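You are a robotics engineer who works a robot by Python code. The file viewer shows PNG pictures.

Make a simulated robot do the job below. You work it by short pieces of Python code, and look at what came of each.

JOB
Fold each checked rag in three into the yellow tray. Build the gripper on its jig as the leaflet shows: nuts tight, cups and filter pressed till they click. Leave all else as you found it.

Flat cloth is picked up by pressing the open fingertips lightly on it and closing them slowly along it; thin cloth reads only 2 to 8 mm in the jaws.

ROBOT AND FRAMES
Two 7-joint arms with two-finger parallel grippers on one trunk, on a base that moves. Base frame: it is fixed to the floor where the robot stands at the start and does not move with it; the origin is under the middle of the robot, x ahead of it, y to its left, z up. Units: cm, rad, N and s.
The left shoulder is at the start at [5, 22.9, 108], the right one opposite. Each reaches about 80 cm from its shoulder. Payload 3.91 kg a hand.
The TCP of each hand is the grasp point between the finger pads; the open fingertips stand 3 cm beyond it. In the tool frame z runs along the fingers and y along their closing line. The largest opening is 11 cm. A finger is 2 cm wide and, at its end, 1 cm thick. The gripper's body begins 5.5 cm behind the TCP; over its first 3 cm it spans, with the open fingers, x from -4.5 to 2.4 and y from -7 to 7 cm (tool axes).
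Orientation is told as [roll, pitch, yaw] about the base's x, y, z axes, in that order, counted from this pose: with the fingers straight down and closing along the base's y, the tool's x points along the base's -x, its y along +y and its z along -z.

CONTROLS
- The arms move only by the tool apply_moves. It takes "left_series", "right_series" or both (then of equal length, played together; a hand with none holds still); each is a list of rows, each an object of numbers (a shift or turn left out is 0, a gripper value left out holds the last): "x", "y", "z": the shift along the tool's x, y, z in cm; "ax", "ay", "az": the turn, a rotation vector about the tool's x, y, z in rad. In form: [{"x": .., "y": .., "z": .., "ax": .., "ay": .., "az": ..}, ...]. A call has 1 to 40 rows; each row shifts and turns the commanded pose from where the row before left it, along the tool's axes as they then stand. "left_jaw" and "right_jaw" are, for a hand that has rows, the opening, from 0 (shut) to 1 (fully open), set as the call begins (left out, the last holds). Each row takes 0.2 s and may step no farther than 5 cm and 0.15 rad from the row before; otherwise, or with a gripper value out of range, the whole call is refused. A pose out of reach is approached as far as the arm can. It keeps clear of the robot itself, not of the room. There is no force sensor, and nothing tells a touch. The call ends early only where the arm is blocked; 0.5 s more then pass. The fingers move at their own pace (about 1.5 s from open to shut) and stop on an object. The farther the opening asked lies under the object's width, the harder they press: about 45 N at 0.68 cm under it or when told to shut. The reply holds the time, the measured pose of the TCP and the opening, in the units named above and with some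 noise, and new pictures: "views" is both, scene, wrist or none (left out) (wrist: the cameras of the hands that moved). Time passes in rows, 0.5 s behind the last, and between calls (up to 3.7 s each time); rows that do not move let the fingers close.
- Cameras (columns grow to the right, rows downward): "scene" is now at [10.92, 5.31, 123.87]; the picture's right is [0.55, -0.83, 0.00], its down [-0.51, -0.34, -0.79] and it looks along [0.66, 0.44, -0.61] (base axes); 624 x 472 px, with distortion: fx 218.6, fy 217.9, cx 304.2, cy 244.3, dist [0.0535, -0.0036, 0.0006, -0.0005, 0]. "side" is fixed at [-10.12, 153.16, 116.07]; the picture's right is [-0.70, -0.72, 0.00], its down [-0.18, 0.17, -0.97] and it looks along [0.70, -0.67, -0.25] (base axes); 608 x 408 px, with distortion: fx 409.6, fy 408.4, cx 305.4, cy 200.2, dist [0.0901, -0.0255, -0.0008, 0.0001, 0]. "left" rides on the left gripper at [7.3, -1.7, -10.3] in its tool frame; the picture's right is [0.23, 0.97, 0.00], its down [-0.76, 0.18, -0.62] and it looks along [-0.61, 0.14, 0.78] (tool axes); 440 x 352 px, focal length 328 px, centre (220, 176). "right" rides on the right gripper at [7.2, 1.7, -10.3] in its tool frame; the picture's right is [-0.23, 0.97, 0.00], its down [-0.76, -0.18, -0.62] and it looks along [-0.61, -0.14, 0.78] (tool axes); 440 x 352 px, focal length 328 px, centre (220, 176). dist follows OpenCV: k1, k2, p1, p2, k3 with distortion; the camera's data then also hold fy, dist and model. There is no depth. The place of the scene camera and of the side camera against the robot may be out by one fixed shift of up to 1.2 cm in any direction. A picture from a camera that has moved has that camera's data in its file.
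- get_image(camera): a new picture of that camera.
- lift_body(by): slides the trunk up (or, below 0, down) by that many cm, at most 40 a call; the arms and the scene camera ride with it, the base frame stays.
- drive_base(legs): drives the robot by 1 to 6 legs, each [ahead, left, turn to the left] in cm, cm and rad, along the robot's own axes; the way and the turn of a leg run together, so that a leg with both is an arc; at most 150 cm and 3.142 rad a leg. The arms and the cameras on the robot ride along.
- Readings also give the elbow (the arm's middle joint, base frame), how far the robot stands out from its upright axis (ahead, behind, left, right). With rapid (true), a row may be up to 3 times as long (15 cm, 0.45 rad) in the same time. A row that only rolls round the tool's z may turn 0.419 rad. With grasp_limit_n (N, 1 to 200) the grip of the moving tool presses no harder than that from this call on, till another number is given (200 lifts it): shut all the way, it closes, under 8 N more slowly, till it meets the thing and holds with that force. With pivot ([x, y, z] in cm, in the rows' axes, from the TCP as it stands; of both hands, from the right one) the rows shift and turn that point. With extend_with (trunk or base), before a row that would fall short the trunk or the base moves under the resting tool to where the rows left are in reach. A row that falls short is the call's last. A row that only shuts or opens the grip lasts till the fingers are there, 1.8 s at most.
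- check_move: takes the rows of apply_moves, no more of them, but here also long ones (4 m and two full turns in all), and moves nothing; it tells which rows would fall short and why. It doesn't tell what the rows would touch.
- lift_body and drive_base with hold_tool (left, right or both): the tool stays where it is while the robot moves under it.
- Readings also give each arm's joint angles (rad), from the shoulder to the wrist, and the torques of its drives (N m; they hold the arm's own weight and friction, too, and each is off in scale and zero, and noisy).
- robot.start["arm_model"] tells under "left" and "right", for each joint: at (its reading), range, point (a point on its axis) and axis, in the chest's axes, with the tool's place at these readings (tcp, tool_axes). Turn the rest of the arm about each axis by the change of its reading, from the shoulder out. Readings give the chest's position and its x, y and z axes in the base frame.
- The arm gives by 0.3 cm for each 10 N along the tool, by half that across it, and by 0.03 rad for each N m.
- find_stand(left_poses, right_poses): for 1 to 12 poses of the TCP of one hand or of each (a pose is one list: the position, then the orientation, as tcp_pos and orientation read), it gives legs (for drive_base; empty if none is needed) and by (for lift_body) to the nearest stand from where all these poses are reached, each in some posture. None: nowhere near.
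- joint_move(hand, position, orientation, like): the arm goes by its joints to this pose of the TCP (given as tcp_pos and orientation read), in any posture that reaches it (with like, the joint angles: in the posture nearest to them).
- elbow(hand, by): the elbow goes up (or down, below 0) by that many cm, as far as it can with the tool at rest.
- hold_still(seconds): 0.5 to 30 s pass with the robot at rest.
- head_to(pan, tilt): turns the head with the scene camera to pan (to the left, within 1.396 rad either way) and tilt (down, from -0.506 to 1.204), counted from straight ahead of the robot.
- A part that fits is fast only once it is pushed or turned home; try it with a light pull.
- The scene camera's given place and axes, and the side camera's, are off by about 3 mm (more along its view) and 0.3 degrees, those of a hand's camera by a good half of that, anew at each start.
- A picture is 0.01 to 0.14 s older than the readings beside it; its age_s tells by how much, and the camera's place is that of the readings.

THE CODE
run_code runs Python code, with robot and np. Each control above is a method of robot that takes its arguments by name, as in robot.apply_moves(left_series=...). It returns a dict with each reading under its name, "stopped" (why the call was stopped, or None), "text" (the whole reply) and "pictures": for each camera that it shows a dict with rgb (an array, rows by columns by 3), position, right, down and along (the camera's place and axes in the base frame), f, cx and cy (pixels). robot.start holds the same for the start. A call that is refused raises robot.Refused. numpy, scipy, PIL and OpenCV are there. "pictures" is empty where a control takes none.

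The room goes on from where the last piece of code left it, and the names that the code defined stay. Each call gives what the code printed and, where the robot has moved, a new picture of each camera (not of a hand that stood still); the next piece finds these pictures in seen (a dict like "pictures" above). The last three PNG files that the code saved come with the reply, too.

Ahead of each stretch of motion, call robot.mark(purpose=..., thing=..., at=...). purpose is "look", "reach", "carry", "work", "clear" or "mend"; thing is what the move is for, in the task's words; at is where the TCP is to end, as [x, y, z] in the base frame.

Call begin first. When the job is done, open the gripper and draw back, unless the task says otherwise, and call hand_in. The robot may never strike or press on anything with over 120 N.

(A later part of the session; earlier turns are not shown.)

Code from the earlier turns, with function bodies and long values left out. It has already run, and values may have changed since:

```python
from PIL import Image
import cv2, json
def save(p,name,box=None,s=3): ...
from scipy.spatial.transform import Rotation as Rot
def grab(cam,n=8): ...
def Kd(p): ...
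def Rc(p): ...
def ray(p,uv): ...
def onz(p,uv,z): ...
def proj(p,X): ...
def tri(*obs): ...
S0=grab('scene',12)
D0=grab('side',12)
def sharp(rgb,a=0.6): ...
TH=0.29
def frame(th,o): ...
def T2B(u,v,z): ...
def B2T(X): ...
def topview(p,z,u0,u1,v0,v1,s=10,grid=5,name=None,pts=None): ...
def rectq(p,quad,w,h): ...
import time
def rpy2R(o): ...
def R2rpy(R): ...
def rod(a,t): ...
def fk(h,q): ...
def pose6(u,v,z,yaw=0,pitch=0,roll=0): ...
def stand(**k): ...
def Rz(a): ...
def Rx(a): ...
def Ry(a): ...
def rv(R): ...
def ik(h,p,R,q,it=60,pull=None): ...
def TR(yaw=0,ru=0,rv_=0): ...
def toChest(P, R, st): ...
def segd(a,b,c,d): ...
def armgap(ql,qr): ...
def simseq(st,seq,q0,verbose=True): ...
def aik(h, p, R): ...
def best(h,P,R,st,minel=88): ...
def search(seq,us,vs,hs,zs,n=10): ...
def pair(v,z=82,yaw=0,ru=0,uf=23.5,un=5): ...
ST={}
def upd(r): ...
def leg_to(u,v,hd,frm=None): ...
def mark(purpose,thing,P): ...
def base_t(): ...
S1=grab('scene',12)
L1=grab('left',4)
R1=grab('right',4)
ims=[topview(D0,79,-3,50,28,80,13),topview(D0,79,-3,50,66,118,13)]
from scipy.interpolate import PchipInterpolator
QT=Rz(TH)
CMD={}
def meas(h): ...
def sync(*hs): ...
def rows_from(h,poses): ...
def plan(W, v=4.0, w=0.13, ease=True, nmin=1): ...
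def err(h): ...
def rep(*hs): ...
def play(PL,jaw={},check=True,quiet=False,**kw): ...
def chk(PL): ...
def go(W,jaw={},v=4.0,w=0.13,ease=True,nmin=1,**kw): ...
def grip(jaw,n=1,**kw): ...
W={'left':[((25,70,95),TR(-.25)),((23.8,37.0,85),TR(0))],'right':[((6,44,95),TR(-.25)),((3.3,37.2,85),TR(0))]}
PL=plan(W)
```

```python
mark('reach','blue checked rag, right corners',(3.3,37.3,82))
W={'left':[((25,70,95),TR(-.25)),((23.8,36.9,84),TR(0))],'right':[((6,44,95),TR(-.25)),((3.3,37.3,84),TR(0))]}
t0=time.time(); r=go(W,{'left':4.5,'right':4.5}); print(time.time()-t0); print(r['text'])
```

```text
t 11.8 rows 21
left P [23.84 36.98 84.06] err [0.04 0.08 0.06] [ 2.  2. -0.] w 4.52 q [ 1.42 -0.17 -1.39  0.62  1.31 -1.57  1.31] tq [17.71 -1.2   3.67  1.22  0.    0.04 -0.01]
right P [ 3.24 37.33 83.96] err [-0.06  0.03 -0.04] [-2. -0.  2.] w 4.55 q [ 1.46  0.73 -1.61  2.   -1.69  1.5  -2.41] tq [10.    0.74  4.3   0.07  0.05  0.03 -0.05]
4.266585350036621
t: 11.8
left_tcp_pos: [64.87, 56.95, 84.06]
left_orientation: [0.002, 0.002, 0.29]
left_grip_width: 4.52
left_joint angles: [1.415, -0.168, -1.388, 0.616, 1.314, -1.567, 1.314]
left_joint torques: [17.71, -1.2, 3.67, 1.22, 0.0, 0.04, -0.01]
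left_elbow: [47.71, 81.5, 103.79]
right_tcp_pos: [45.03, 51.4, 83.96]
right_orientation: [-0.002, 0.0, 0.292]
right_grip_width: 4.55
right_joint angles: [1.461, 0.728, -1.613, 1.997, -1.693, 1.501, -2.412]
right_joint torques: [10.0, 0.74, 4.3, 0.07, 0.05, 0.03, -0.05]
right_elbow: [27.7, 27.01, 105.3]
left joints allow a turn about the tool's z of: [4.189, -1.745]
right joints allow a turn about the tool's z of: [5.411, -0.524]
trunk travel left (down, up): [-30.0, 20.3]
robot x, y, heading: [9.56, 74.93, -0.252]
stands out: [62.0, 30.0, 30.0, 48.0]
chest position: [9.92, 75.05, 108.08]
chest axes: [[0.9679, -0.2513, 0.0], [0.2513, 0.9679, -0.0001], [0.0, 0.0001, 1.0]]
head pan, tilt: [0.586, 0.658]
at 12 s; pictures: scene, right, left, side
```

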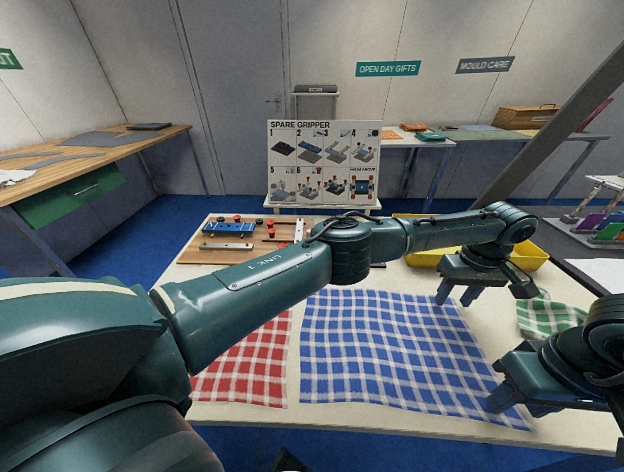

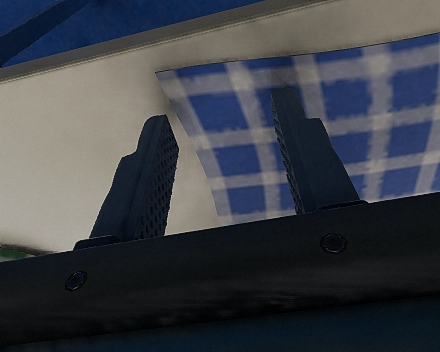

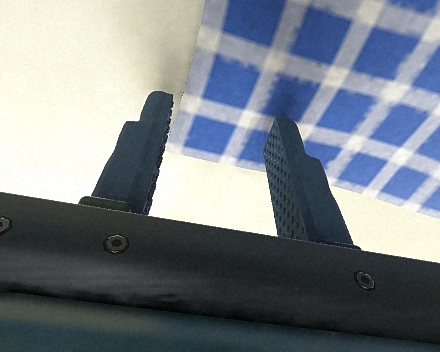

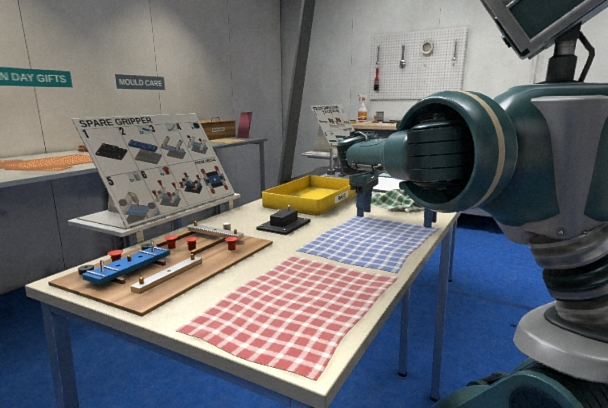

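```python
def tipdraw(p,h,z=None,s=3,extra=None):
    im=np.array(Image.fromarray(np.asarray(p['rgb']).clip(0,255).astype(np.uint8)).resize((440*s,352*s),Image.BICUBIC))
    P,R=meas(h); w=ST[h+'_grip_width']/2
    for sg in (-1,1):
        c=np.array([P+R@np.array([x,sg*y,3]) for x,y in ((-1,w),(1,w),(1,w+1),(-1,w+1))])
        for zz,col in ((None,(255,0,0)),(z,(0,255,0))):
            cc=c.copy()
            if zz is not None: cc[:,2]=zz
            uv=proj(p,np.array([T2B(*x) for x in cc]))*s
            cv2.polylines(im,[uv.astype(np.int32)],True,col,1)
    return im
R2=seen['right']; L2=seen['left']
Image.fromarray(tipdraw(R2,'right',79.2)).save('a.png'); Image.fromarray(tipdraw(L2,'left',79.2)).save('b.png')
Image.fromarray(np.hstack([topview(R2,79.2,-2,12,30,46,40,grid=1),topview(L2,79.2,16,30,30,46,40,grid=1)])).save('c.png')
```

```text
at 12 s; pictures: a.png, b.png, c.png
```

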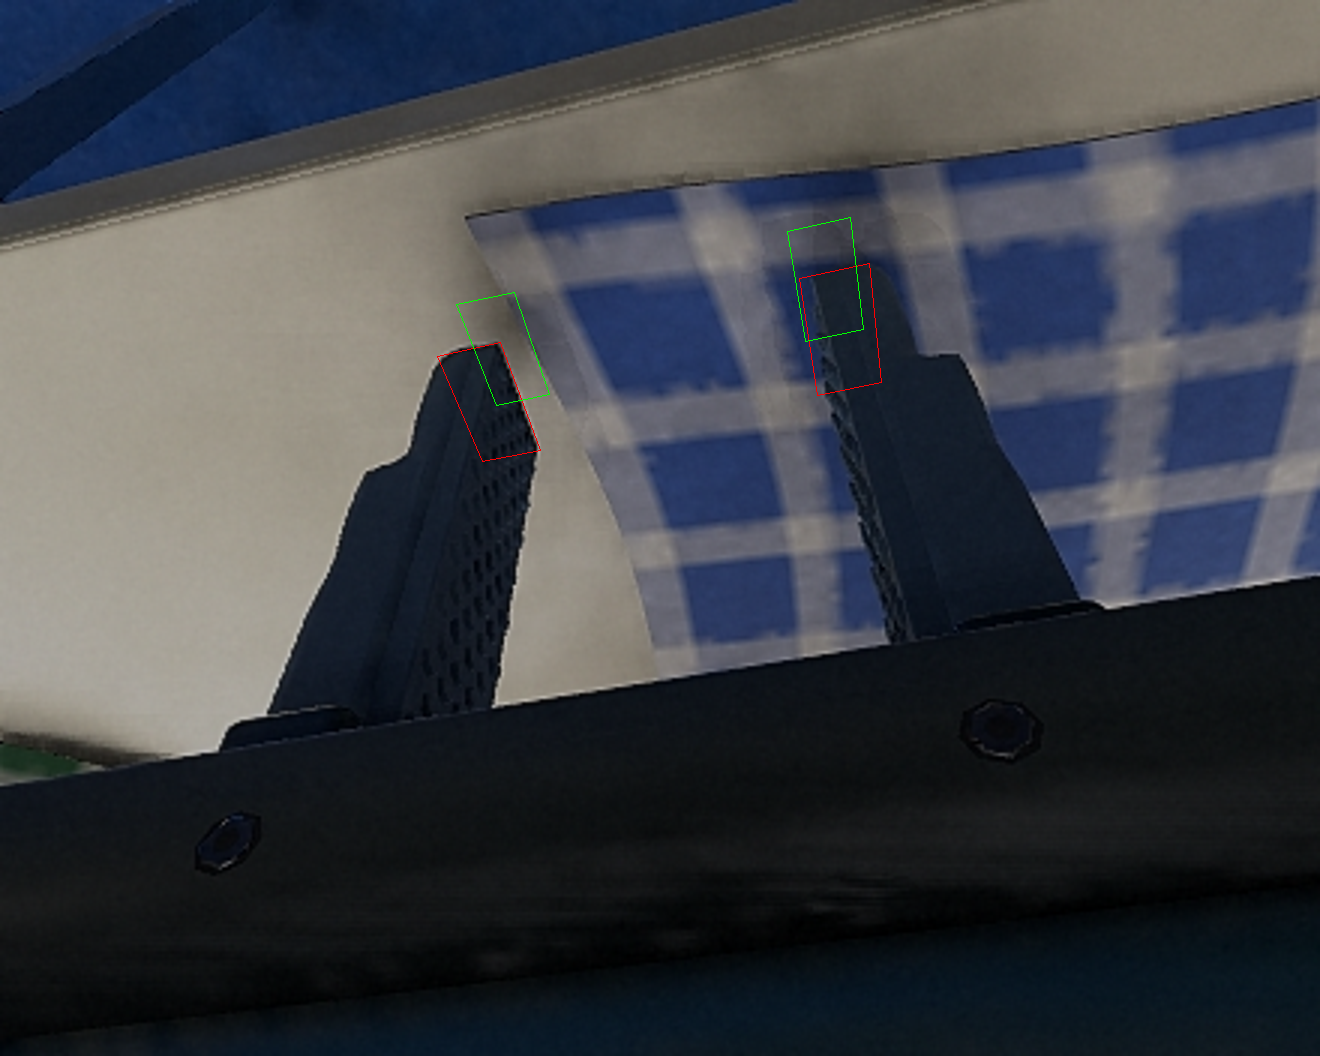

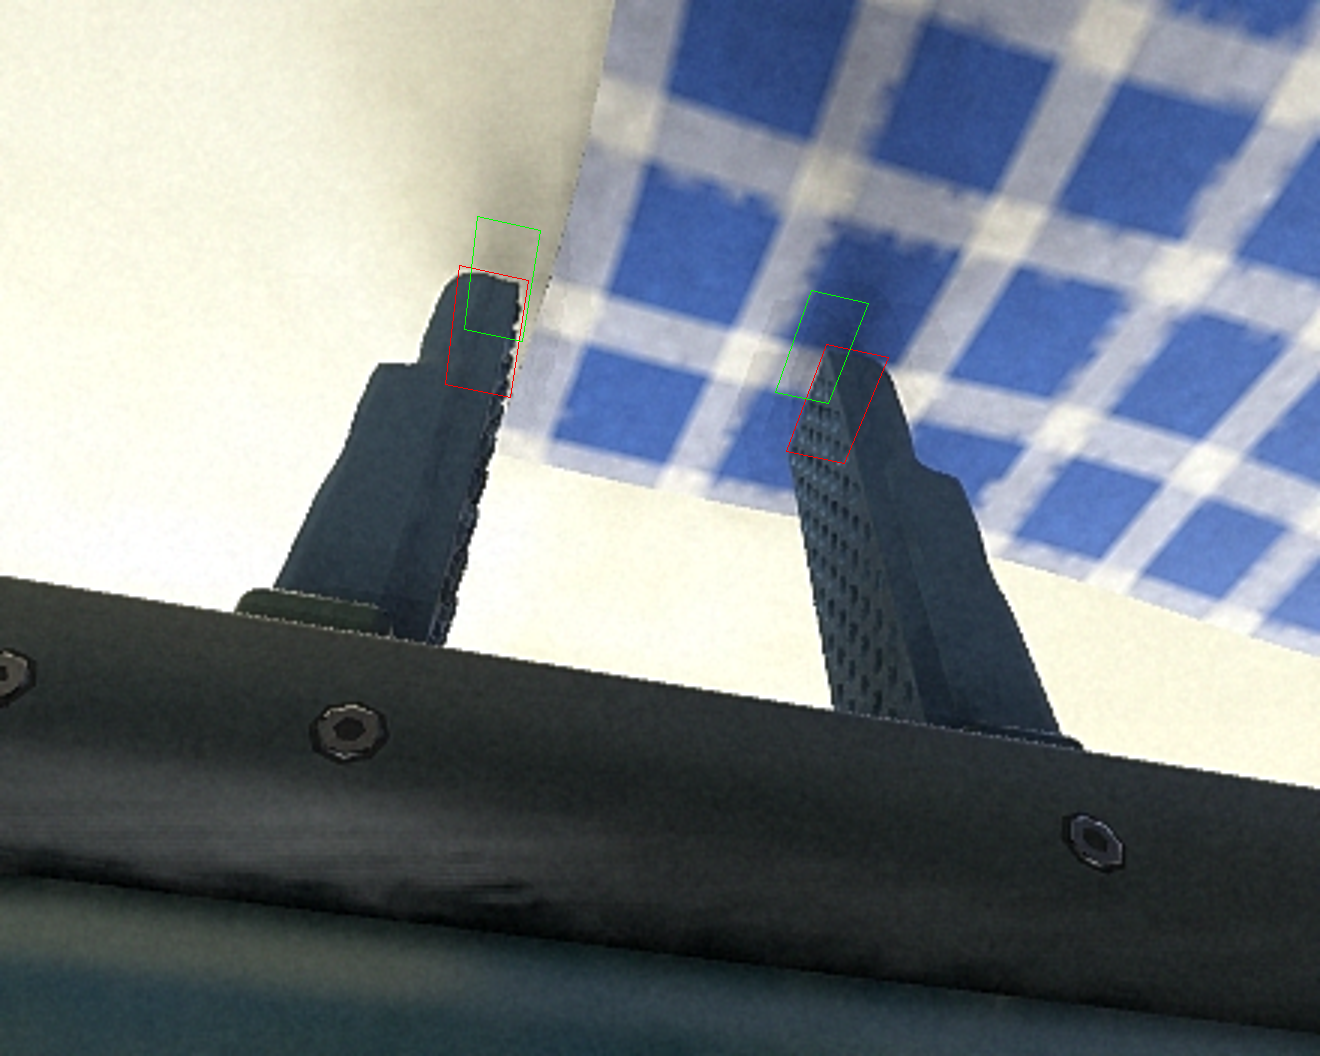

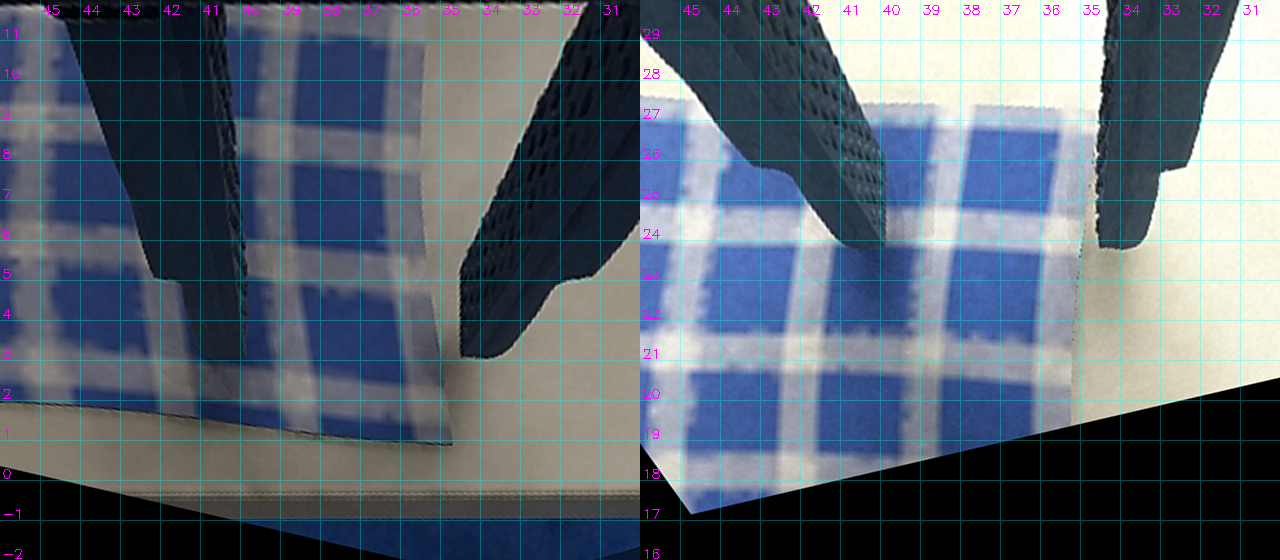

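```python
def feat(im):
    im=im.astype(np.float32); return cv2.GaussianBlur(im[...,0]/(im.sum(2)+1),(0,0),1.5)
def zscan(pa,pb,box,zs,s=20,m=1.5):
    u0,u1,v0,v1=box
    for z in zs:
        A=feat(topview(pa,z,u0,u1,v0,v1,s,0)); B=feat(topview(pb,z,u0-m,u1+m,v0-m,v1+m,s,0))
        c=cv2.matchTemplate(B,A,cv2.TM_CCOEFF_NORMED); i,j=np.unravel_index(c.argmax(),c.shape)
        print(z,round(float(c.max()),3),'shift u,v',round(m-i/s,2),round(m-j/s,2))
zscan(R2,R1,(2,10,35.5,39.5),np.arange(78.5,81.1,.5))
print()
zscan(L2,R1,(20.5,23.5,35.5,45),np.arange(78.5,81.1,.5))
for nm,a,b,c in [('FR',(466/3,216/3),None,None)]:
    pass
X,e=tri((R2,(466/3,216/3)),(R1,proj(R1,T2B(-1+31-1027/35,62-970/35,79.2)))); print(B2T(X),e)
X,e=tri((L2,proj(L2,T2B(24.3,38.6,79.2))),(R1,proj(R1,T2B(30-228/35,62-848/35,79.2)))); print(B2T(X),e)
X,e=tri((R2,proj(R2,T2B(8.4,39.1,79.2))),(R1,proj(R1,T2B(30-765/35,62-826/35,79.2)))); print(B2T(X),e)
```

```text
78.5 0.965 shift u,v -0.95 -0.85
79.0 0.984 shift u,v -0.6 -0.55
79.5 0.992 shift u,v -0.2 -0.3
80.0 0.989 shift u,v 0.2 -0.05
80.5 0.974 shift u,v 0.6 0.25
81.0 0.957 shift u,v 1.05 0.5

78.5 0.969 shift u,v -0.7 -1.4
79.0 0.985 shift u,v -0.7 -0.95
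79.5 0.989 shift u,v -0.7 -0.55
80.0 0.987 shift u,v -0.75 -0.1
80.5 0.964 shift u,v -0.7 0.35
81.0 0.921 shift u,v -0.7 0.8
[ 0.74 34.78 79.76] [array([-1.4,  2. ]), array([-0. , -1.1])]
[23.34 38.34 80.37] [array([ 2.2, -6.5]), array([1.4, 2.1])]
[ 8.06 38.95 79.82] [array([-2.2,  2.7]), array([ 0.2, -1.9])]
at 12 s; pictures: none, as the robot has not moved
```

```python
def chestR(): return np.array(ST['chest axes']).T
def Jac(h,q=None):
    t,Rt,pts,axs=fk(h,ST[h+'_joint angles'] if q is None else q); Q=QT.T@chestR()
    return np.r_[Q@np.cross(axs,t-pts).T/100,Q@axs.T]
def tq(h): return np.array(ST[h+'_joint torques'])
def force(h,t0):
    # force of the world on the tool (table frame), from change of torques
    J=Jac(h)[:3]; W=np.array([1,1,1,1,2,2,2.])
    return np.linalg.lstsq(J.T*W[:,None],-(tq(h)-t0)*W,rcond=None)[0]
go({'left':[((24.2,37.55,83.1),TR(0))],'right':[((3.3,37.95,83.1),TR(0))]},v=1)
T0={h:tq(h) for h in CMD}
for z in (82.8,82.55,82.3):
    hs=[h for h in CMD if force(h,T0[h])[2]<5]
    if not hs: break
    go({h:[(np.r_[CMD[h][0][:2],z],None)] for h in hs},v=1,quiet=True)
    for h in CMD: print(z,h,meas(h)[0],err(h)[0],force(h,T0[h]),tq(h)-T0[h])
```

```text
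t 12.9 rows 3
left P [24.29 37.55 83.11] err [0.09 0.   0.01] [-0.  2.  0.] w 4.52 q [ 1.4  -0.14 -1.39  0.64  1.31 -1.55  1.32] tq [17.17 -0.74  3.74  1.78  0.09 -0.14  0.07]
right P [ 3.31 37.94 83.09] err [ 0.01 -0.01 -0.01] [-2.  1.  2.] w 4.55 q [ 1.45  0.71 -1.62  2.   -1.71  1.49 -2.4 ] tq [ 9.59  1.43  4.28  0.26  0.07 -0.09 -0.01]
82.8 left [24.26 37.58 82.91] [0.06 0.03 0.11] [-0.15  1.12  1.27] [-0.36 -0.59 -0.45 -0.25 -0.04  0.17 -0.06]
82.8 right [ 3.29 37.96 82.84] [-0.01  0.01  0.04] [ 0.5  -0.36  0.22] [-0.03 -0.42 -0.46  0.47 -0.08  0.14 -0.09]
82.55 left [24.26 37.58 82.88] [0.06 0.03 0.33] [0.09 1.37 5.1 ] [-2.39 -0.81 -1.   -0.81  0.    0.17 -0.07]
82.55 right [ 3.3  37.96 82.81] [0.   0.01 0.26] [-1.28 -0.73  6.06] [-1.97 -0.45 -1.47  0.02 -0.23 -0.21  0.03]
at 14 s; pictures: scene, right, left, side
```

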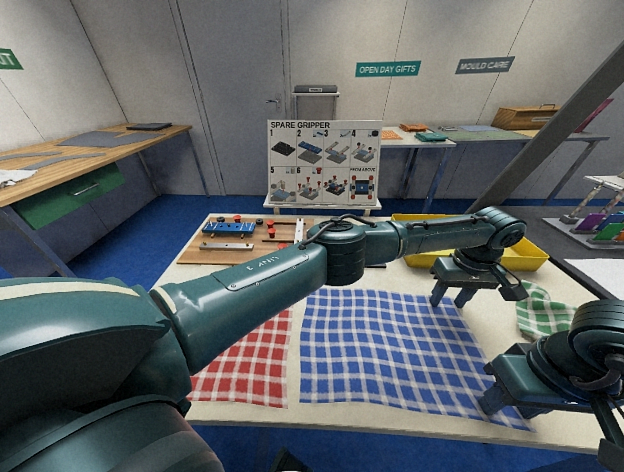

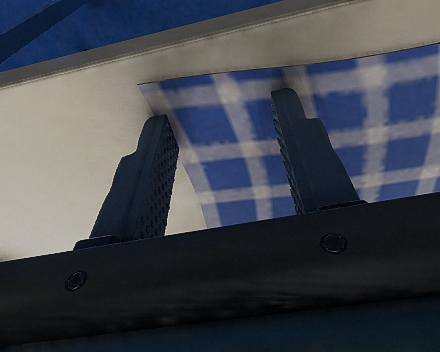

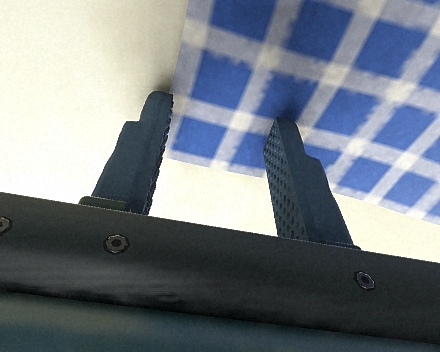

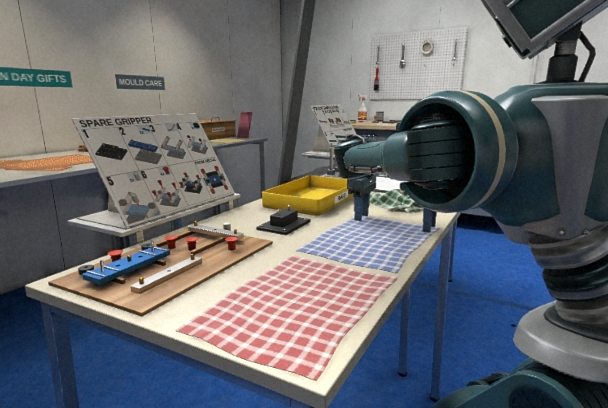

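```python
r=grip({'left':0,'right':0},grasp_limit_n=7)
def wr(names=('right','left'),s=2,n=3,name='a.png'):
    ims=[cv2.resize(grab(h,n)['rgb'],None,fx=s,fy=s,interpolation=cv2.INTER_CUBIC) for h in names]
    ims=[255*np.clip(im/ max(np.percentile(im,99),1),0,1)**0.75 for im in ims]
    Image.fromarray(np.hstack(ims).astype(np.uint8)).save(name)
wr()
```

```text
t 17.2 rows 1
left P [24.24 37.58 82.88] err [0.04 0.03 0.33] [-4.  2. -4.] w 0.26 q [ 1.39 -0.14 -1.39  0.64  1.3  -1.55  1.31] tq [14.73 -1.03  2.66  1.43  0.14  0.03  0.07]
right P [ 3.28 38.04 82.83] err [-0.02  0.09  0.28] [ 0. -4.  5.] w 0.26 q [ 1.44  0.71 -1.62  2.   -1.72  1.48 -2.4 ] tq [ 8.4   1.57  2.83  0.04 -0.1  -0.01  0.03]
at 17 s; pictures: scene, right, left, side, a.png
```

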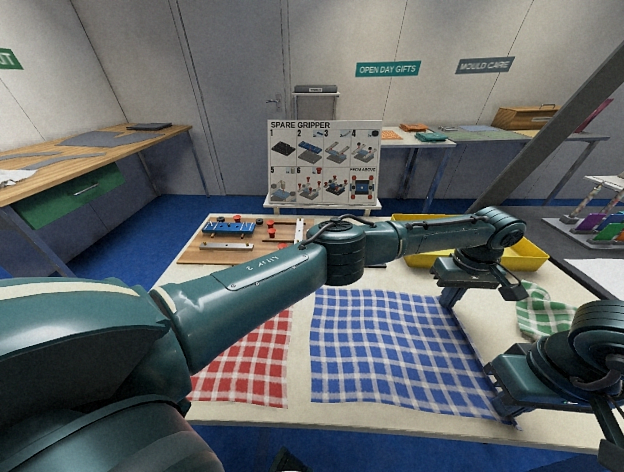

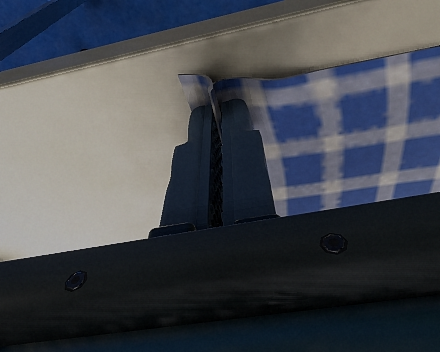

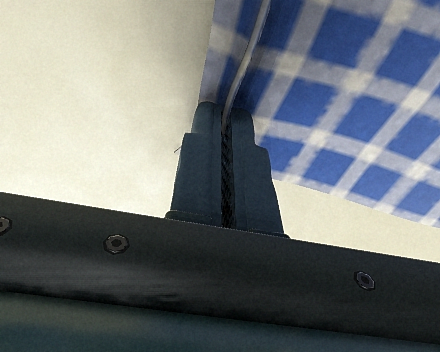

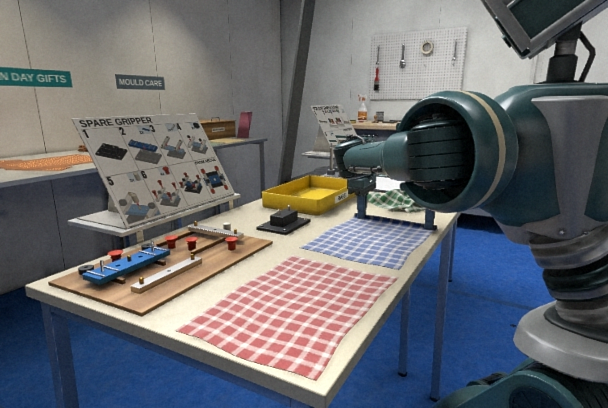

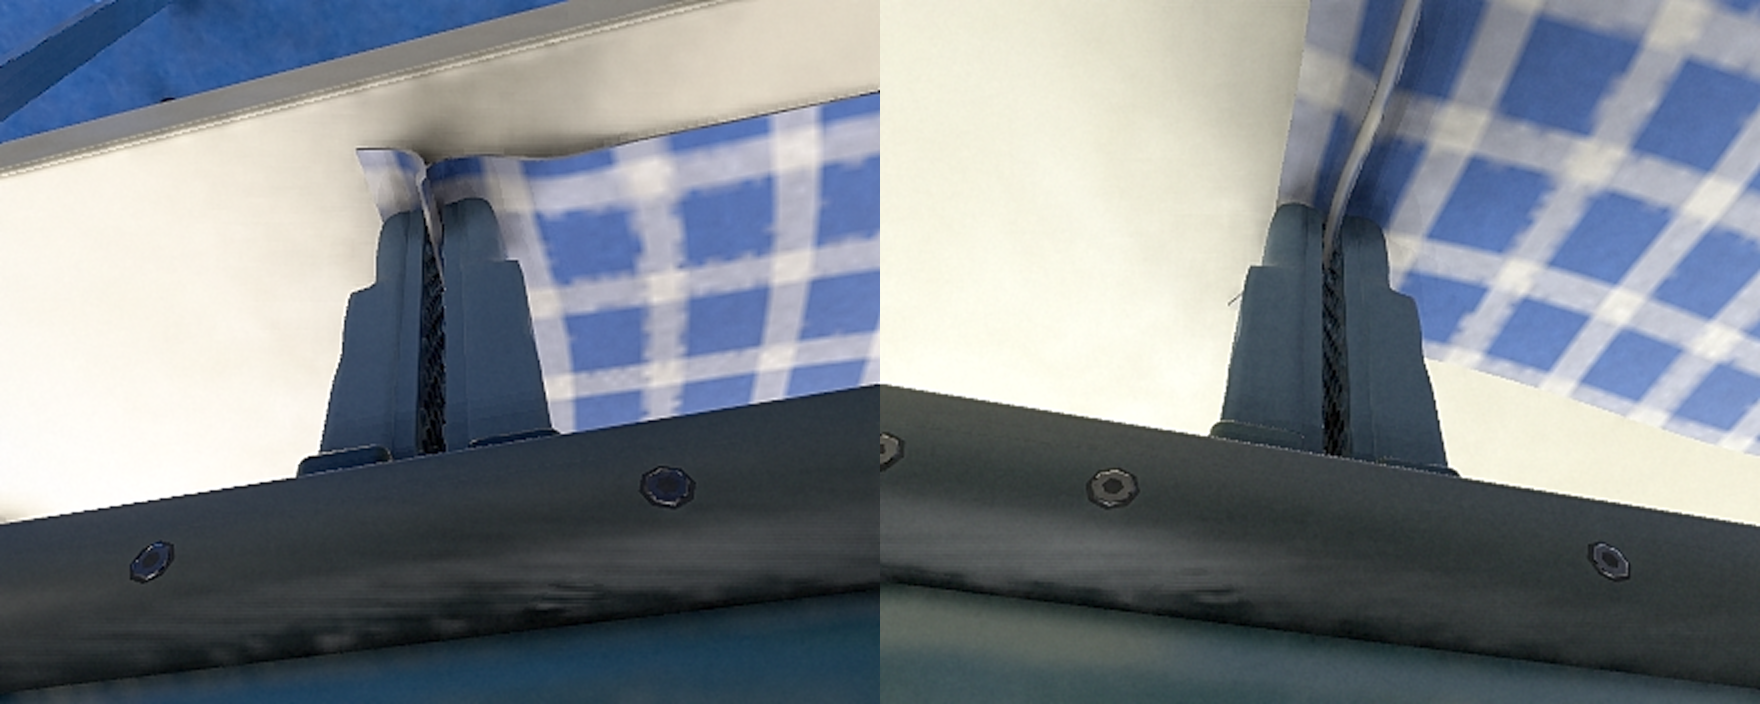

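```python
ZT=79.75
def tip(P,R): return (np.array(P,float)-3*R[:,2],R)
def tipnow(h): return CMD[h][0]+3*CMD[h][1][:,2]
def foldpath(h,dv,du,H,zend,tilt,yaw=0,n=6):
    p=tipnow(h); out=[]; sg=np.sign(dv)
    for a in np.linspace(0,np.pi,n+1)[1:]:
        f=(1-np.cos(a))/2
        out.append(tip([p[0]+du*f,p[1]+dv*f,ZT+H*np.sin(a)+(zend-ZT)*f],TR(yaw,-sg*tilt*a/np.pi)))
    return out
W={'left':foldpath('left',14.0,1.2,5.5,ZT+1.8,.5),'right':foldpath('right',14.0,1.2,5.5,ZT+1.8,.5)}
PL=plan(W,v=2.0); c=chk(PL)
if 'every row' in c['text']:
    mark('work','fold blue rag, right third',W['right'][-1][0])
    t0=time.time(); play(PL); print(time.time()-t0); wr()
```

```text
13 rows: every row is in reach
t 20.2 rows 13
left P [25.37 52.99 84.24] err [-0.03 -0.    0.06] [-1.  2. -5.] w 0.26 q [ 1.13  0.72 -1.21  1.76  1.3  -1.19  1.5 ] tq [13.77  2.89  6.5   0.42 -0.42  0.65 -0.01]
right P [ 4.51 53.41 84.24] err [0.01 0.02 0.06] [ 3. -2.  0.] w 0.26 q [ 1.67 -0.05 -1.87  1.88 -1.66  1.74 -1.76] tq [8.89 1.7  3.48 0.53 0.37 0.38 0.  ]
8.574065208435059
at 20 s; pictures: scene, right, left, side, a.png
```

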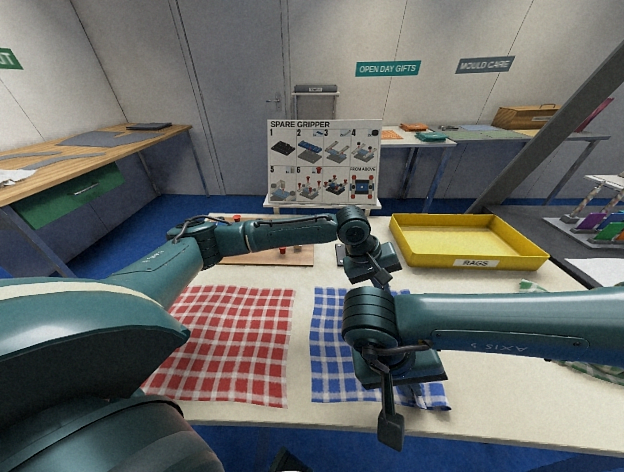

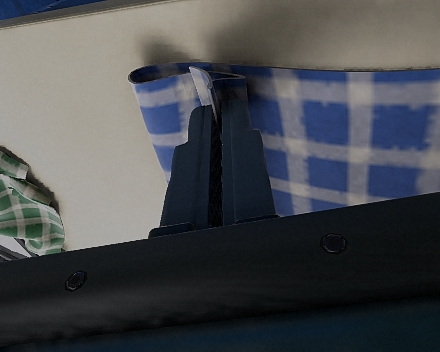

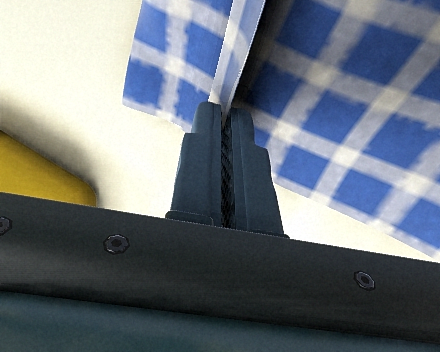

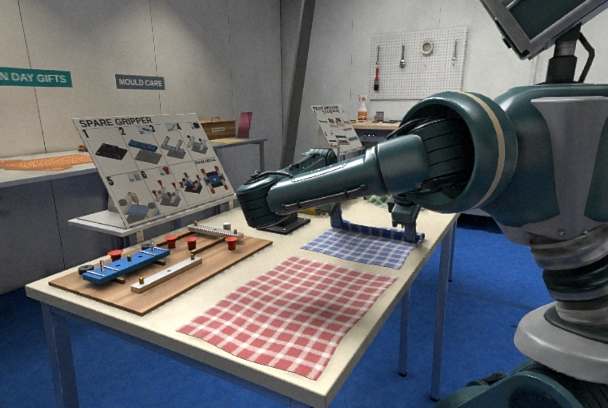

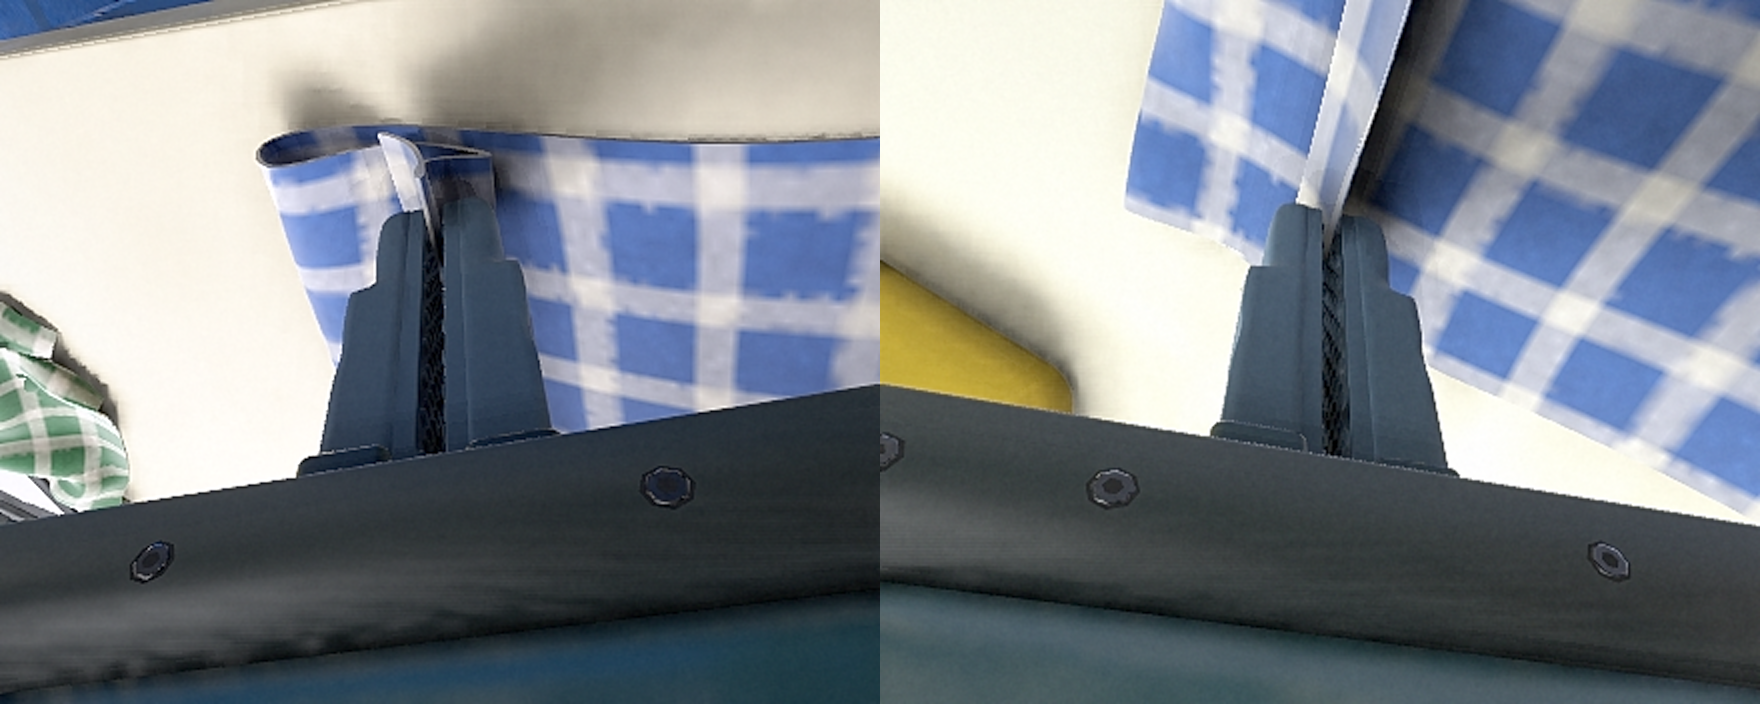

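```python
# the head camera's fixed shift, from the table touch: it sits about 0.6 cm higher than told
DS=np.array([0,0,0.6])
def sc(n=4):
    p=grab('scene',n); p['position']=p['position']+DS; return p
def sd(n=4):
    p=grab('side',n); p['position']=p['position']+np.array([0,0,.55]); return p
S=sc(); R3=grab('right',2); L3=grab('left',2)
Image.fromarray(np.hstack([topview(S,79.8,-2,32,38,74,20,grid=2),topview(sd(),79.8,-2,32,38,74,20,grid=2)])).save('a.png')
Image.fromarray(np.hstack([topview(R3,80.3,-2,12,42,60,40,grid=1),topview(L3,80.3,18,32,42,60,40,grid=1)])).save('b.png')
```

```text
at 24 s; pictures: a.png, b.png
```

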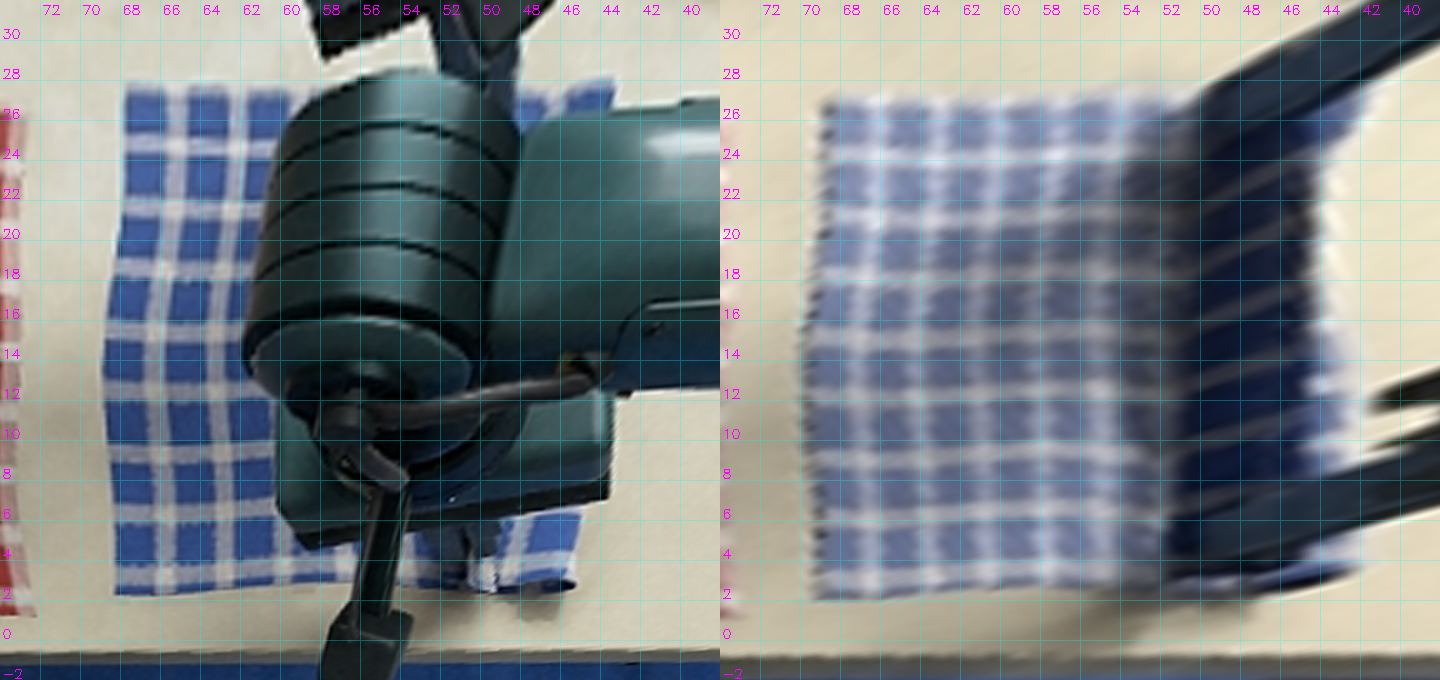

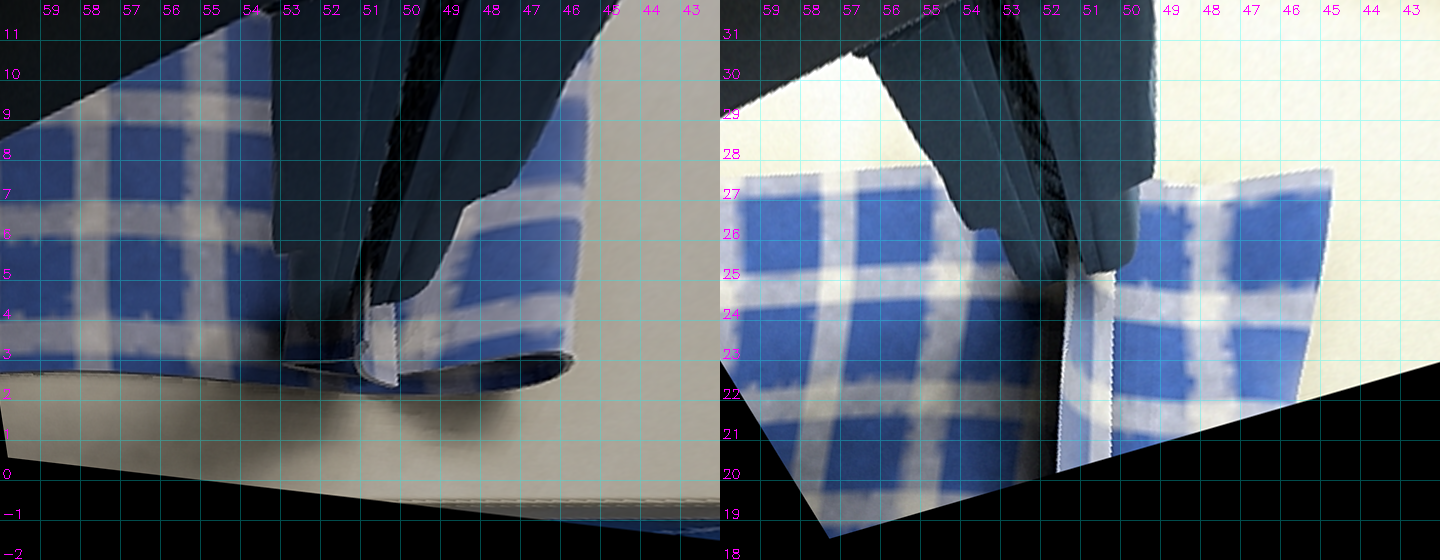

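```python
mark('clear','blue rag, first fold',CMD['right'][0]+[0,2,0])
grip({'left':2.5,'right':2.5},grasp_limit_n=200)
wr(name='a.png')
go({h:[(CMD[h][0]+[0,2.5,0],None)] for h in CMD},v=1.2)
wr(name='b.png')
```

```text
t 24.8 rows 1
left P [25.49 53.06 84.2 ] err [0.09 0.07 0.02] [-1.  2.  5.] w 2.44 q [ 1.13  0.73 -1.21  1.76  1.29 -1.18  1.5 ] tq [13.41  0.77  6.11  1.9   0.03  0.42  0.07]
right P [ 4.4  53.39 84.25] err [-0.1   0.    0.07] [ 3. -3.  0.] w 2.48 q [ 1.67 -0.05 -1.87  1.89 -1.66  1.74 -1.76] tq [ 8.17  1.64  4.3  -0.02 -0.03  0.37 -0.04]
t 26.2 rows 4
left P [25.45 55.5  84.2 ] err [0.05 0.01 0.02] [-1.  2.  5.] w 2.44 q [ 1.1   0.8  -1.19  1.83  1.31 -1.18  1.49] tq [13.55  1.27  6.15  1.37  0.15  0.33 -0.03]
right P [ 4.43 55.84 84.17] err [-0.07 -0.04 -0.01] [ 4. -4. -1.] w 2.48 q [ 1.66 -0.13 -1.86  1.84 -1.65  1.75 -1.73] tq [ 8.98  1.54  3.6  -0.32 -0.09  0.31  0.  ]
at 26 s; pictures: scene, right, left, side, a.png, b.png
```

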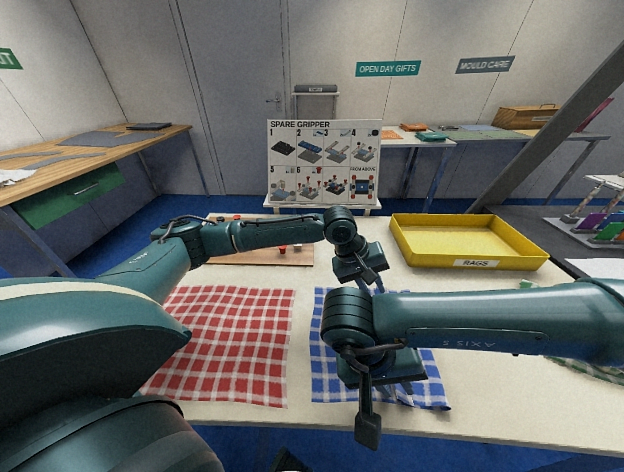

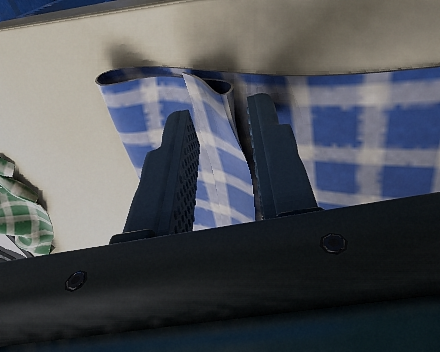

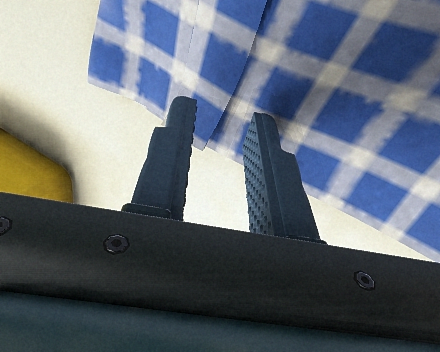

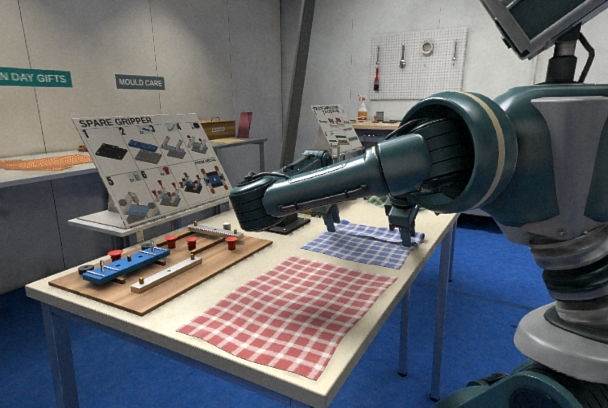

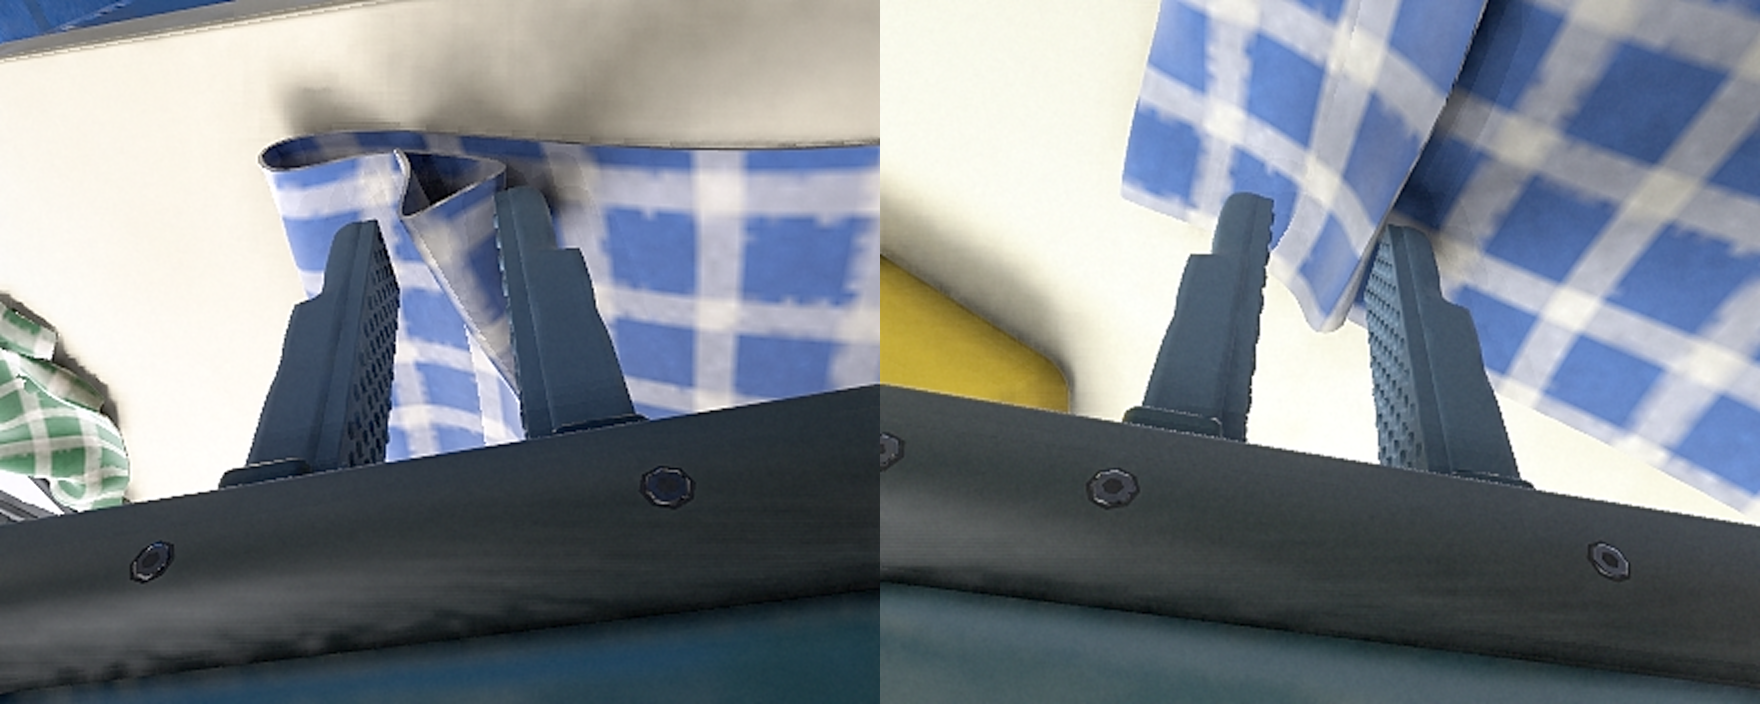

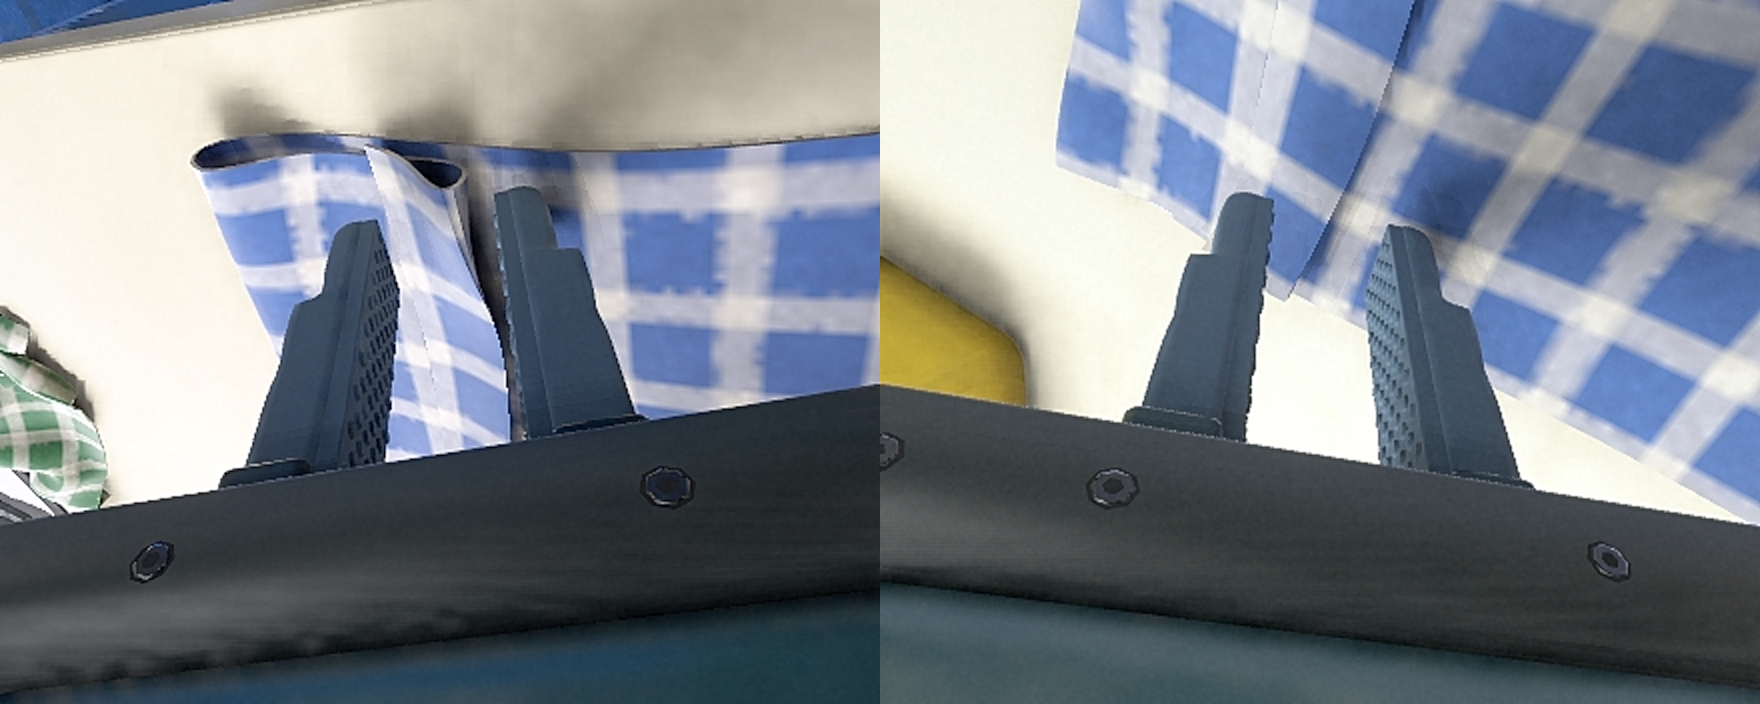

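```python
mark('mend','turned-back hem of the blue rag',(4.5,58.5,83.5))
W={}
for h,u,vc in (('left',24.6,52.3),('right',5.2,52.9)):
    W[h]=[tip([u,vc+.8,82.5],TR(0,-.25)),tip([u,vc,81.8],TR(0)),tip([u,vc,80.5],TR(0))]
go(W,{'left':5.5,'right':5.5},v=1.5)
wr(name='a.png')
go({h:[(CMD[h][0]+[0,3,0],None)] for h in CMD},v=.8)
wr(name='b.png')
```

```text
t 28.0 rows 7
left P [24.67 52.31 83.51] err [0.07 0.01 0.01] [ 0.  0. -0.] w 5.45 q [ 1.31  0.44 -1.37  1.48  1.33 -1.63  1.56] tq [15.71  0.18  5.9   1.63  0.05  0.06  0.05]
right P [ 5.11 52.93 83.51] err [-0.09  0.03  0.01] [ 3.  2. -2.] w 5.45 q [ 1.54  0.28 -1.72  1.97 -1.66  1.43 -1.99] tq [10.04  0.29  3.64  0.25 -0.01  0.01  0.1 ]
t 29.6 rows 6
left P [24.62 55.27 83.56] err [ 0.02 -0.03  0.06] [-2. -0.  0.] w 5.45 q [ 1.29  0.53 -1.36  1.59  1.33 -1.64  1.57] tq [14.88  0.01  5.72  0.98  0.08 -0.06 -0.02]
right P [ 5.18 55.89 83.51] err [-0.02 -0.01  0.01] [ 4.  2. -4.] w 5.45 q [ 1.53  0.19 -1.72  1.94 -1.66  1.44 -1.92] tq [9.55 0.53 4.35 0.12 0.   0.04 0.05]
at 30 s; pictures: scene, right, left, side, a.png, b.png
```

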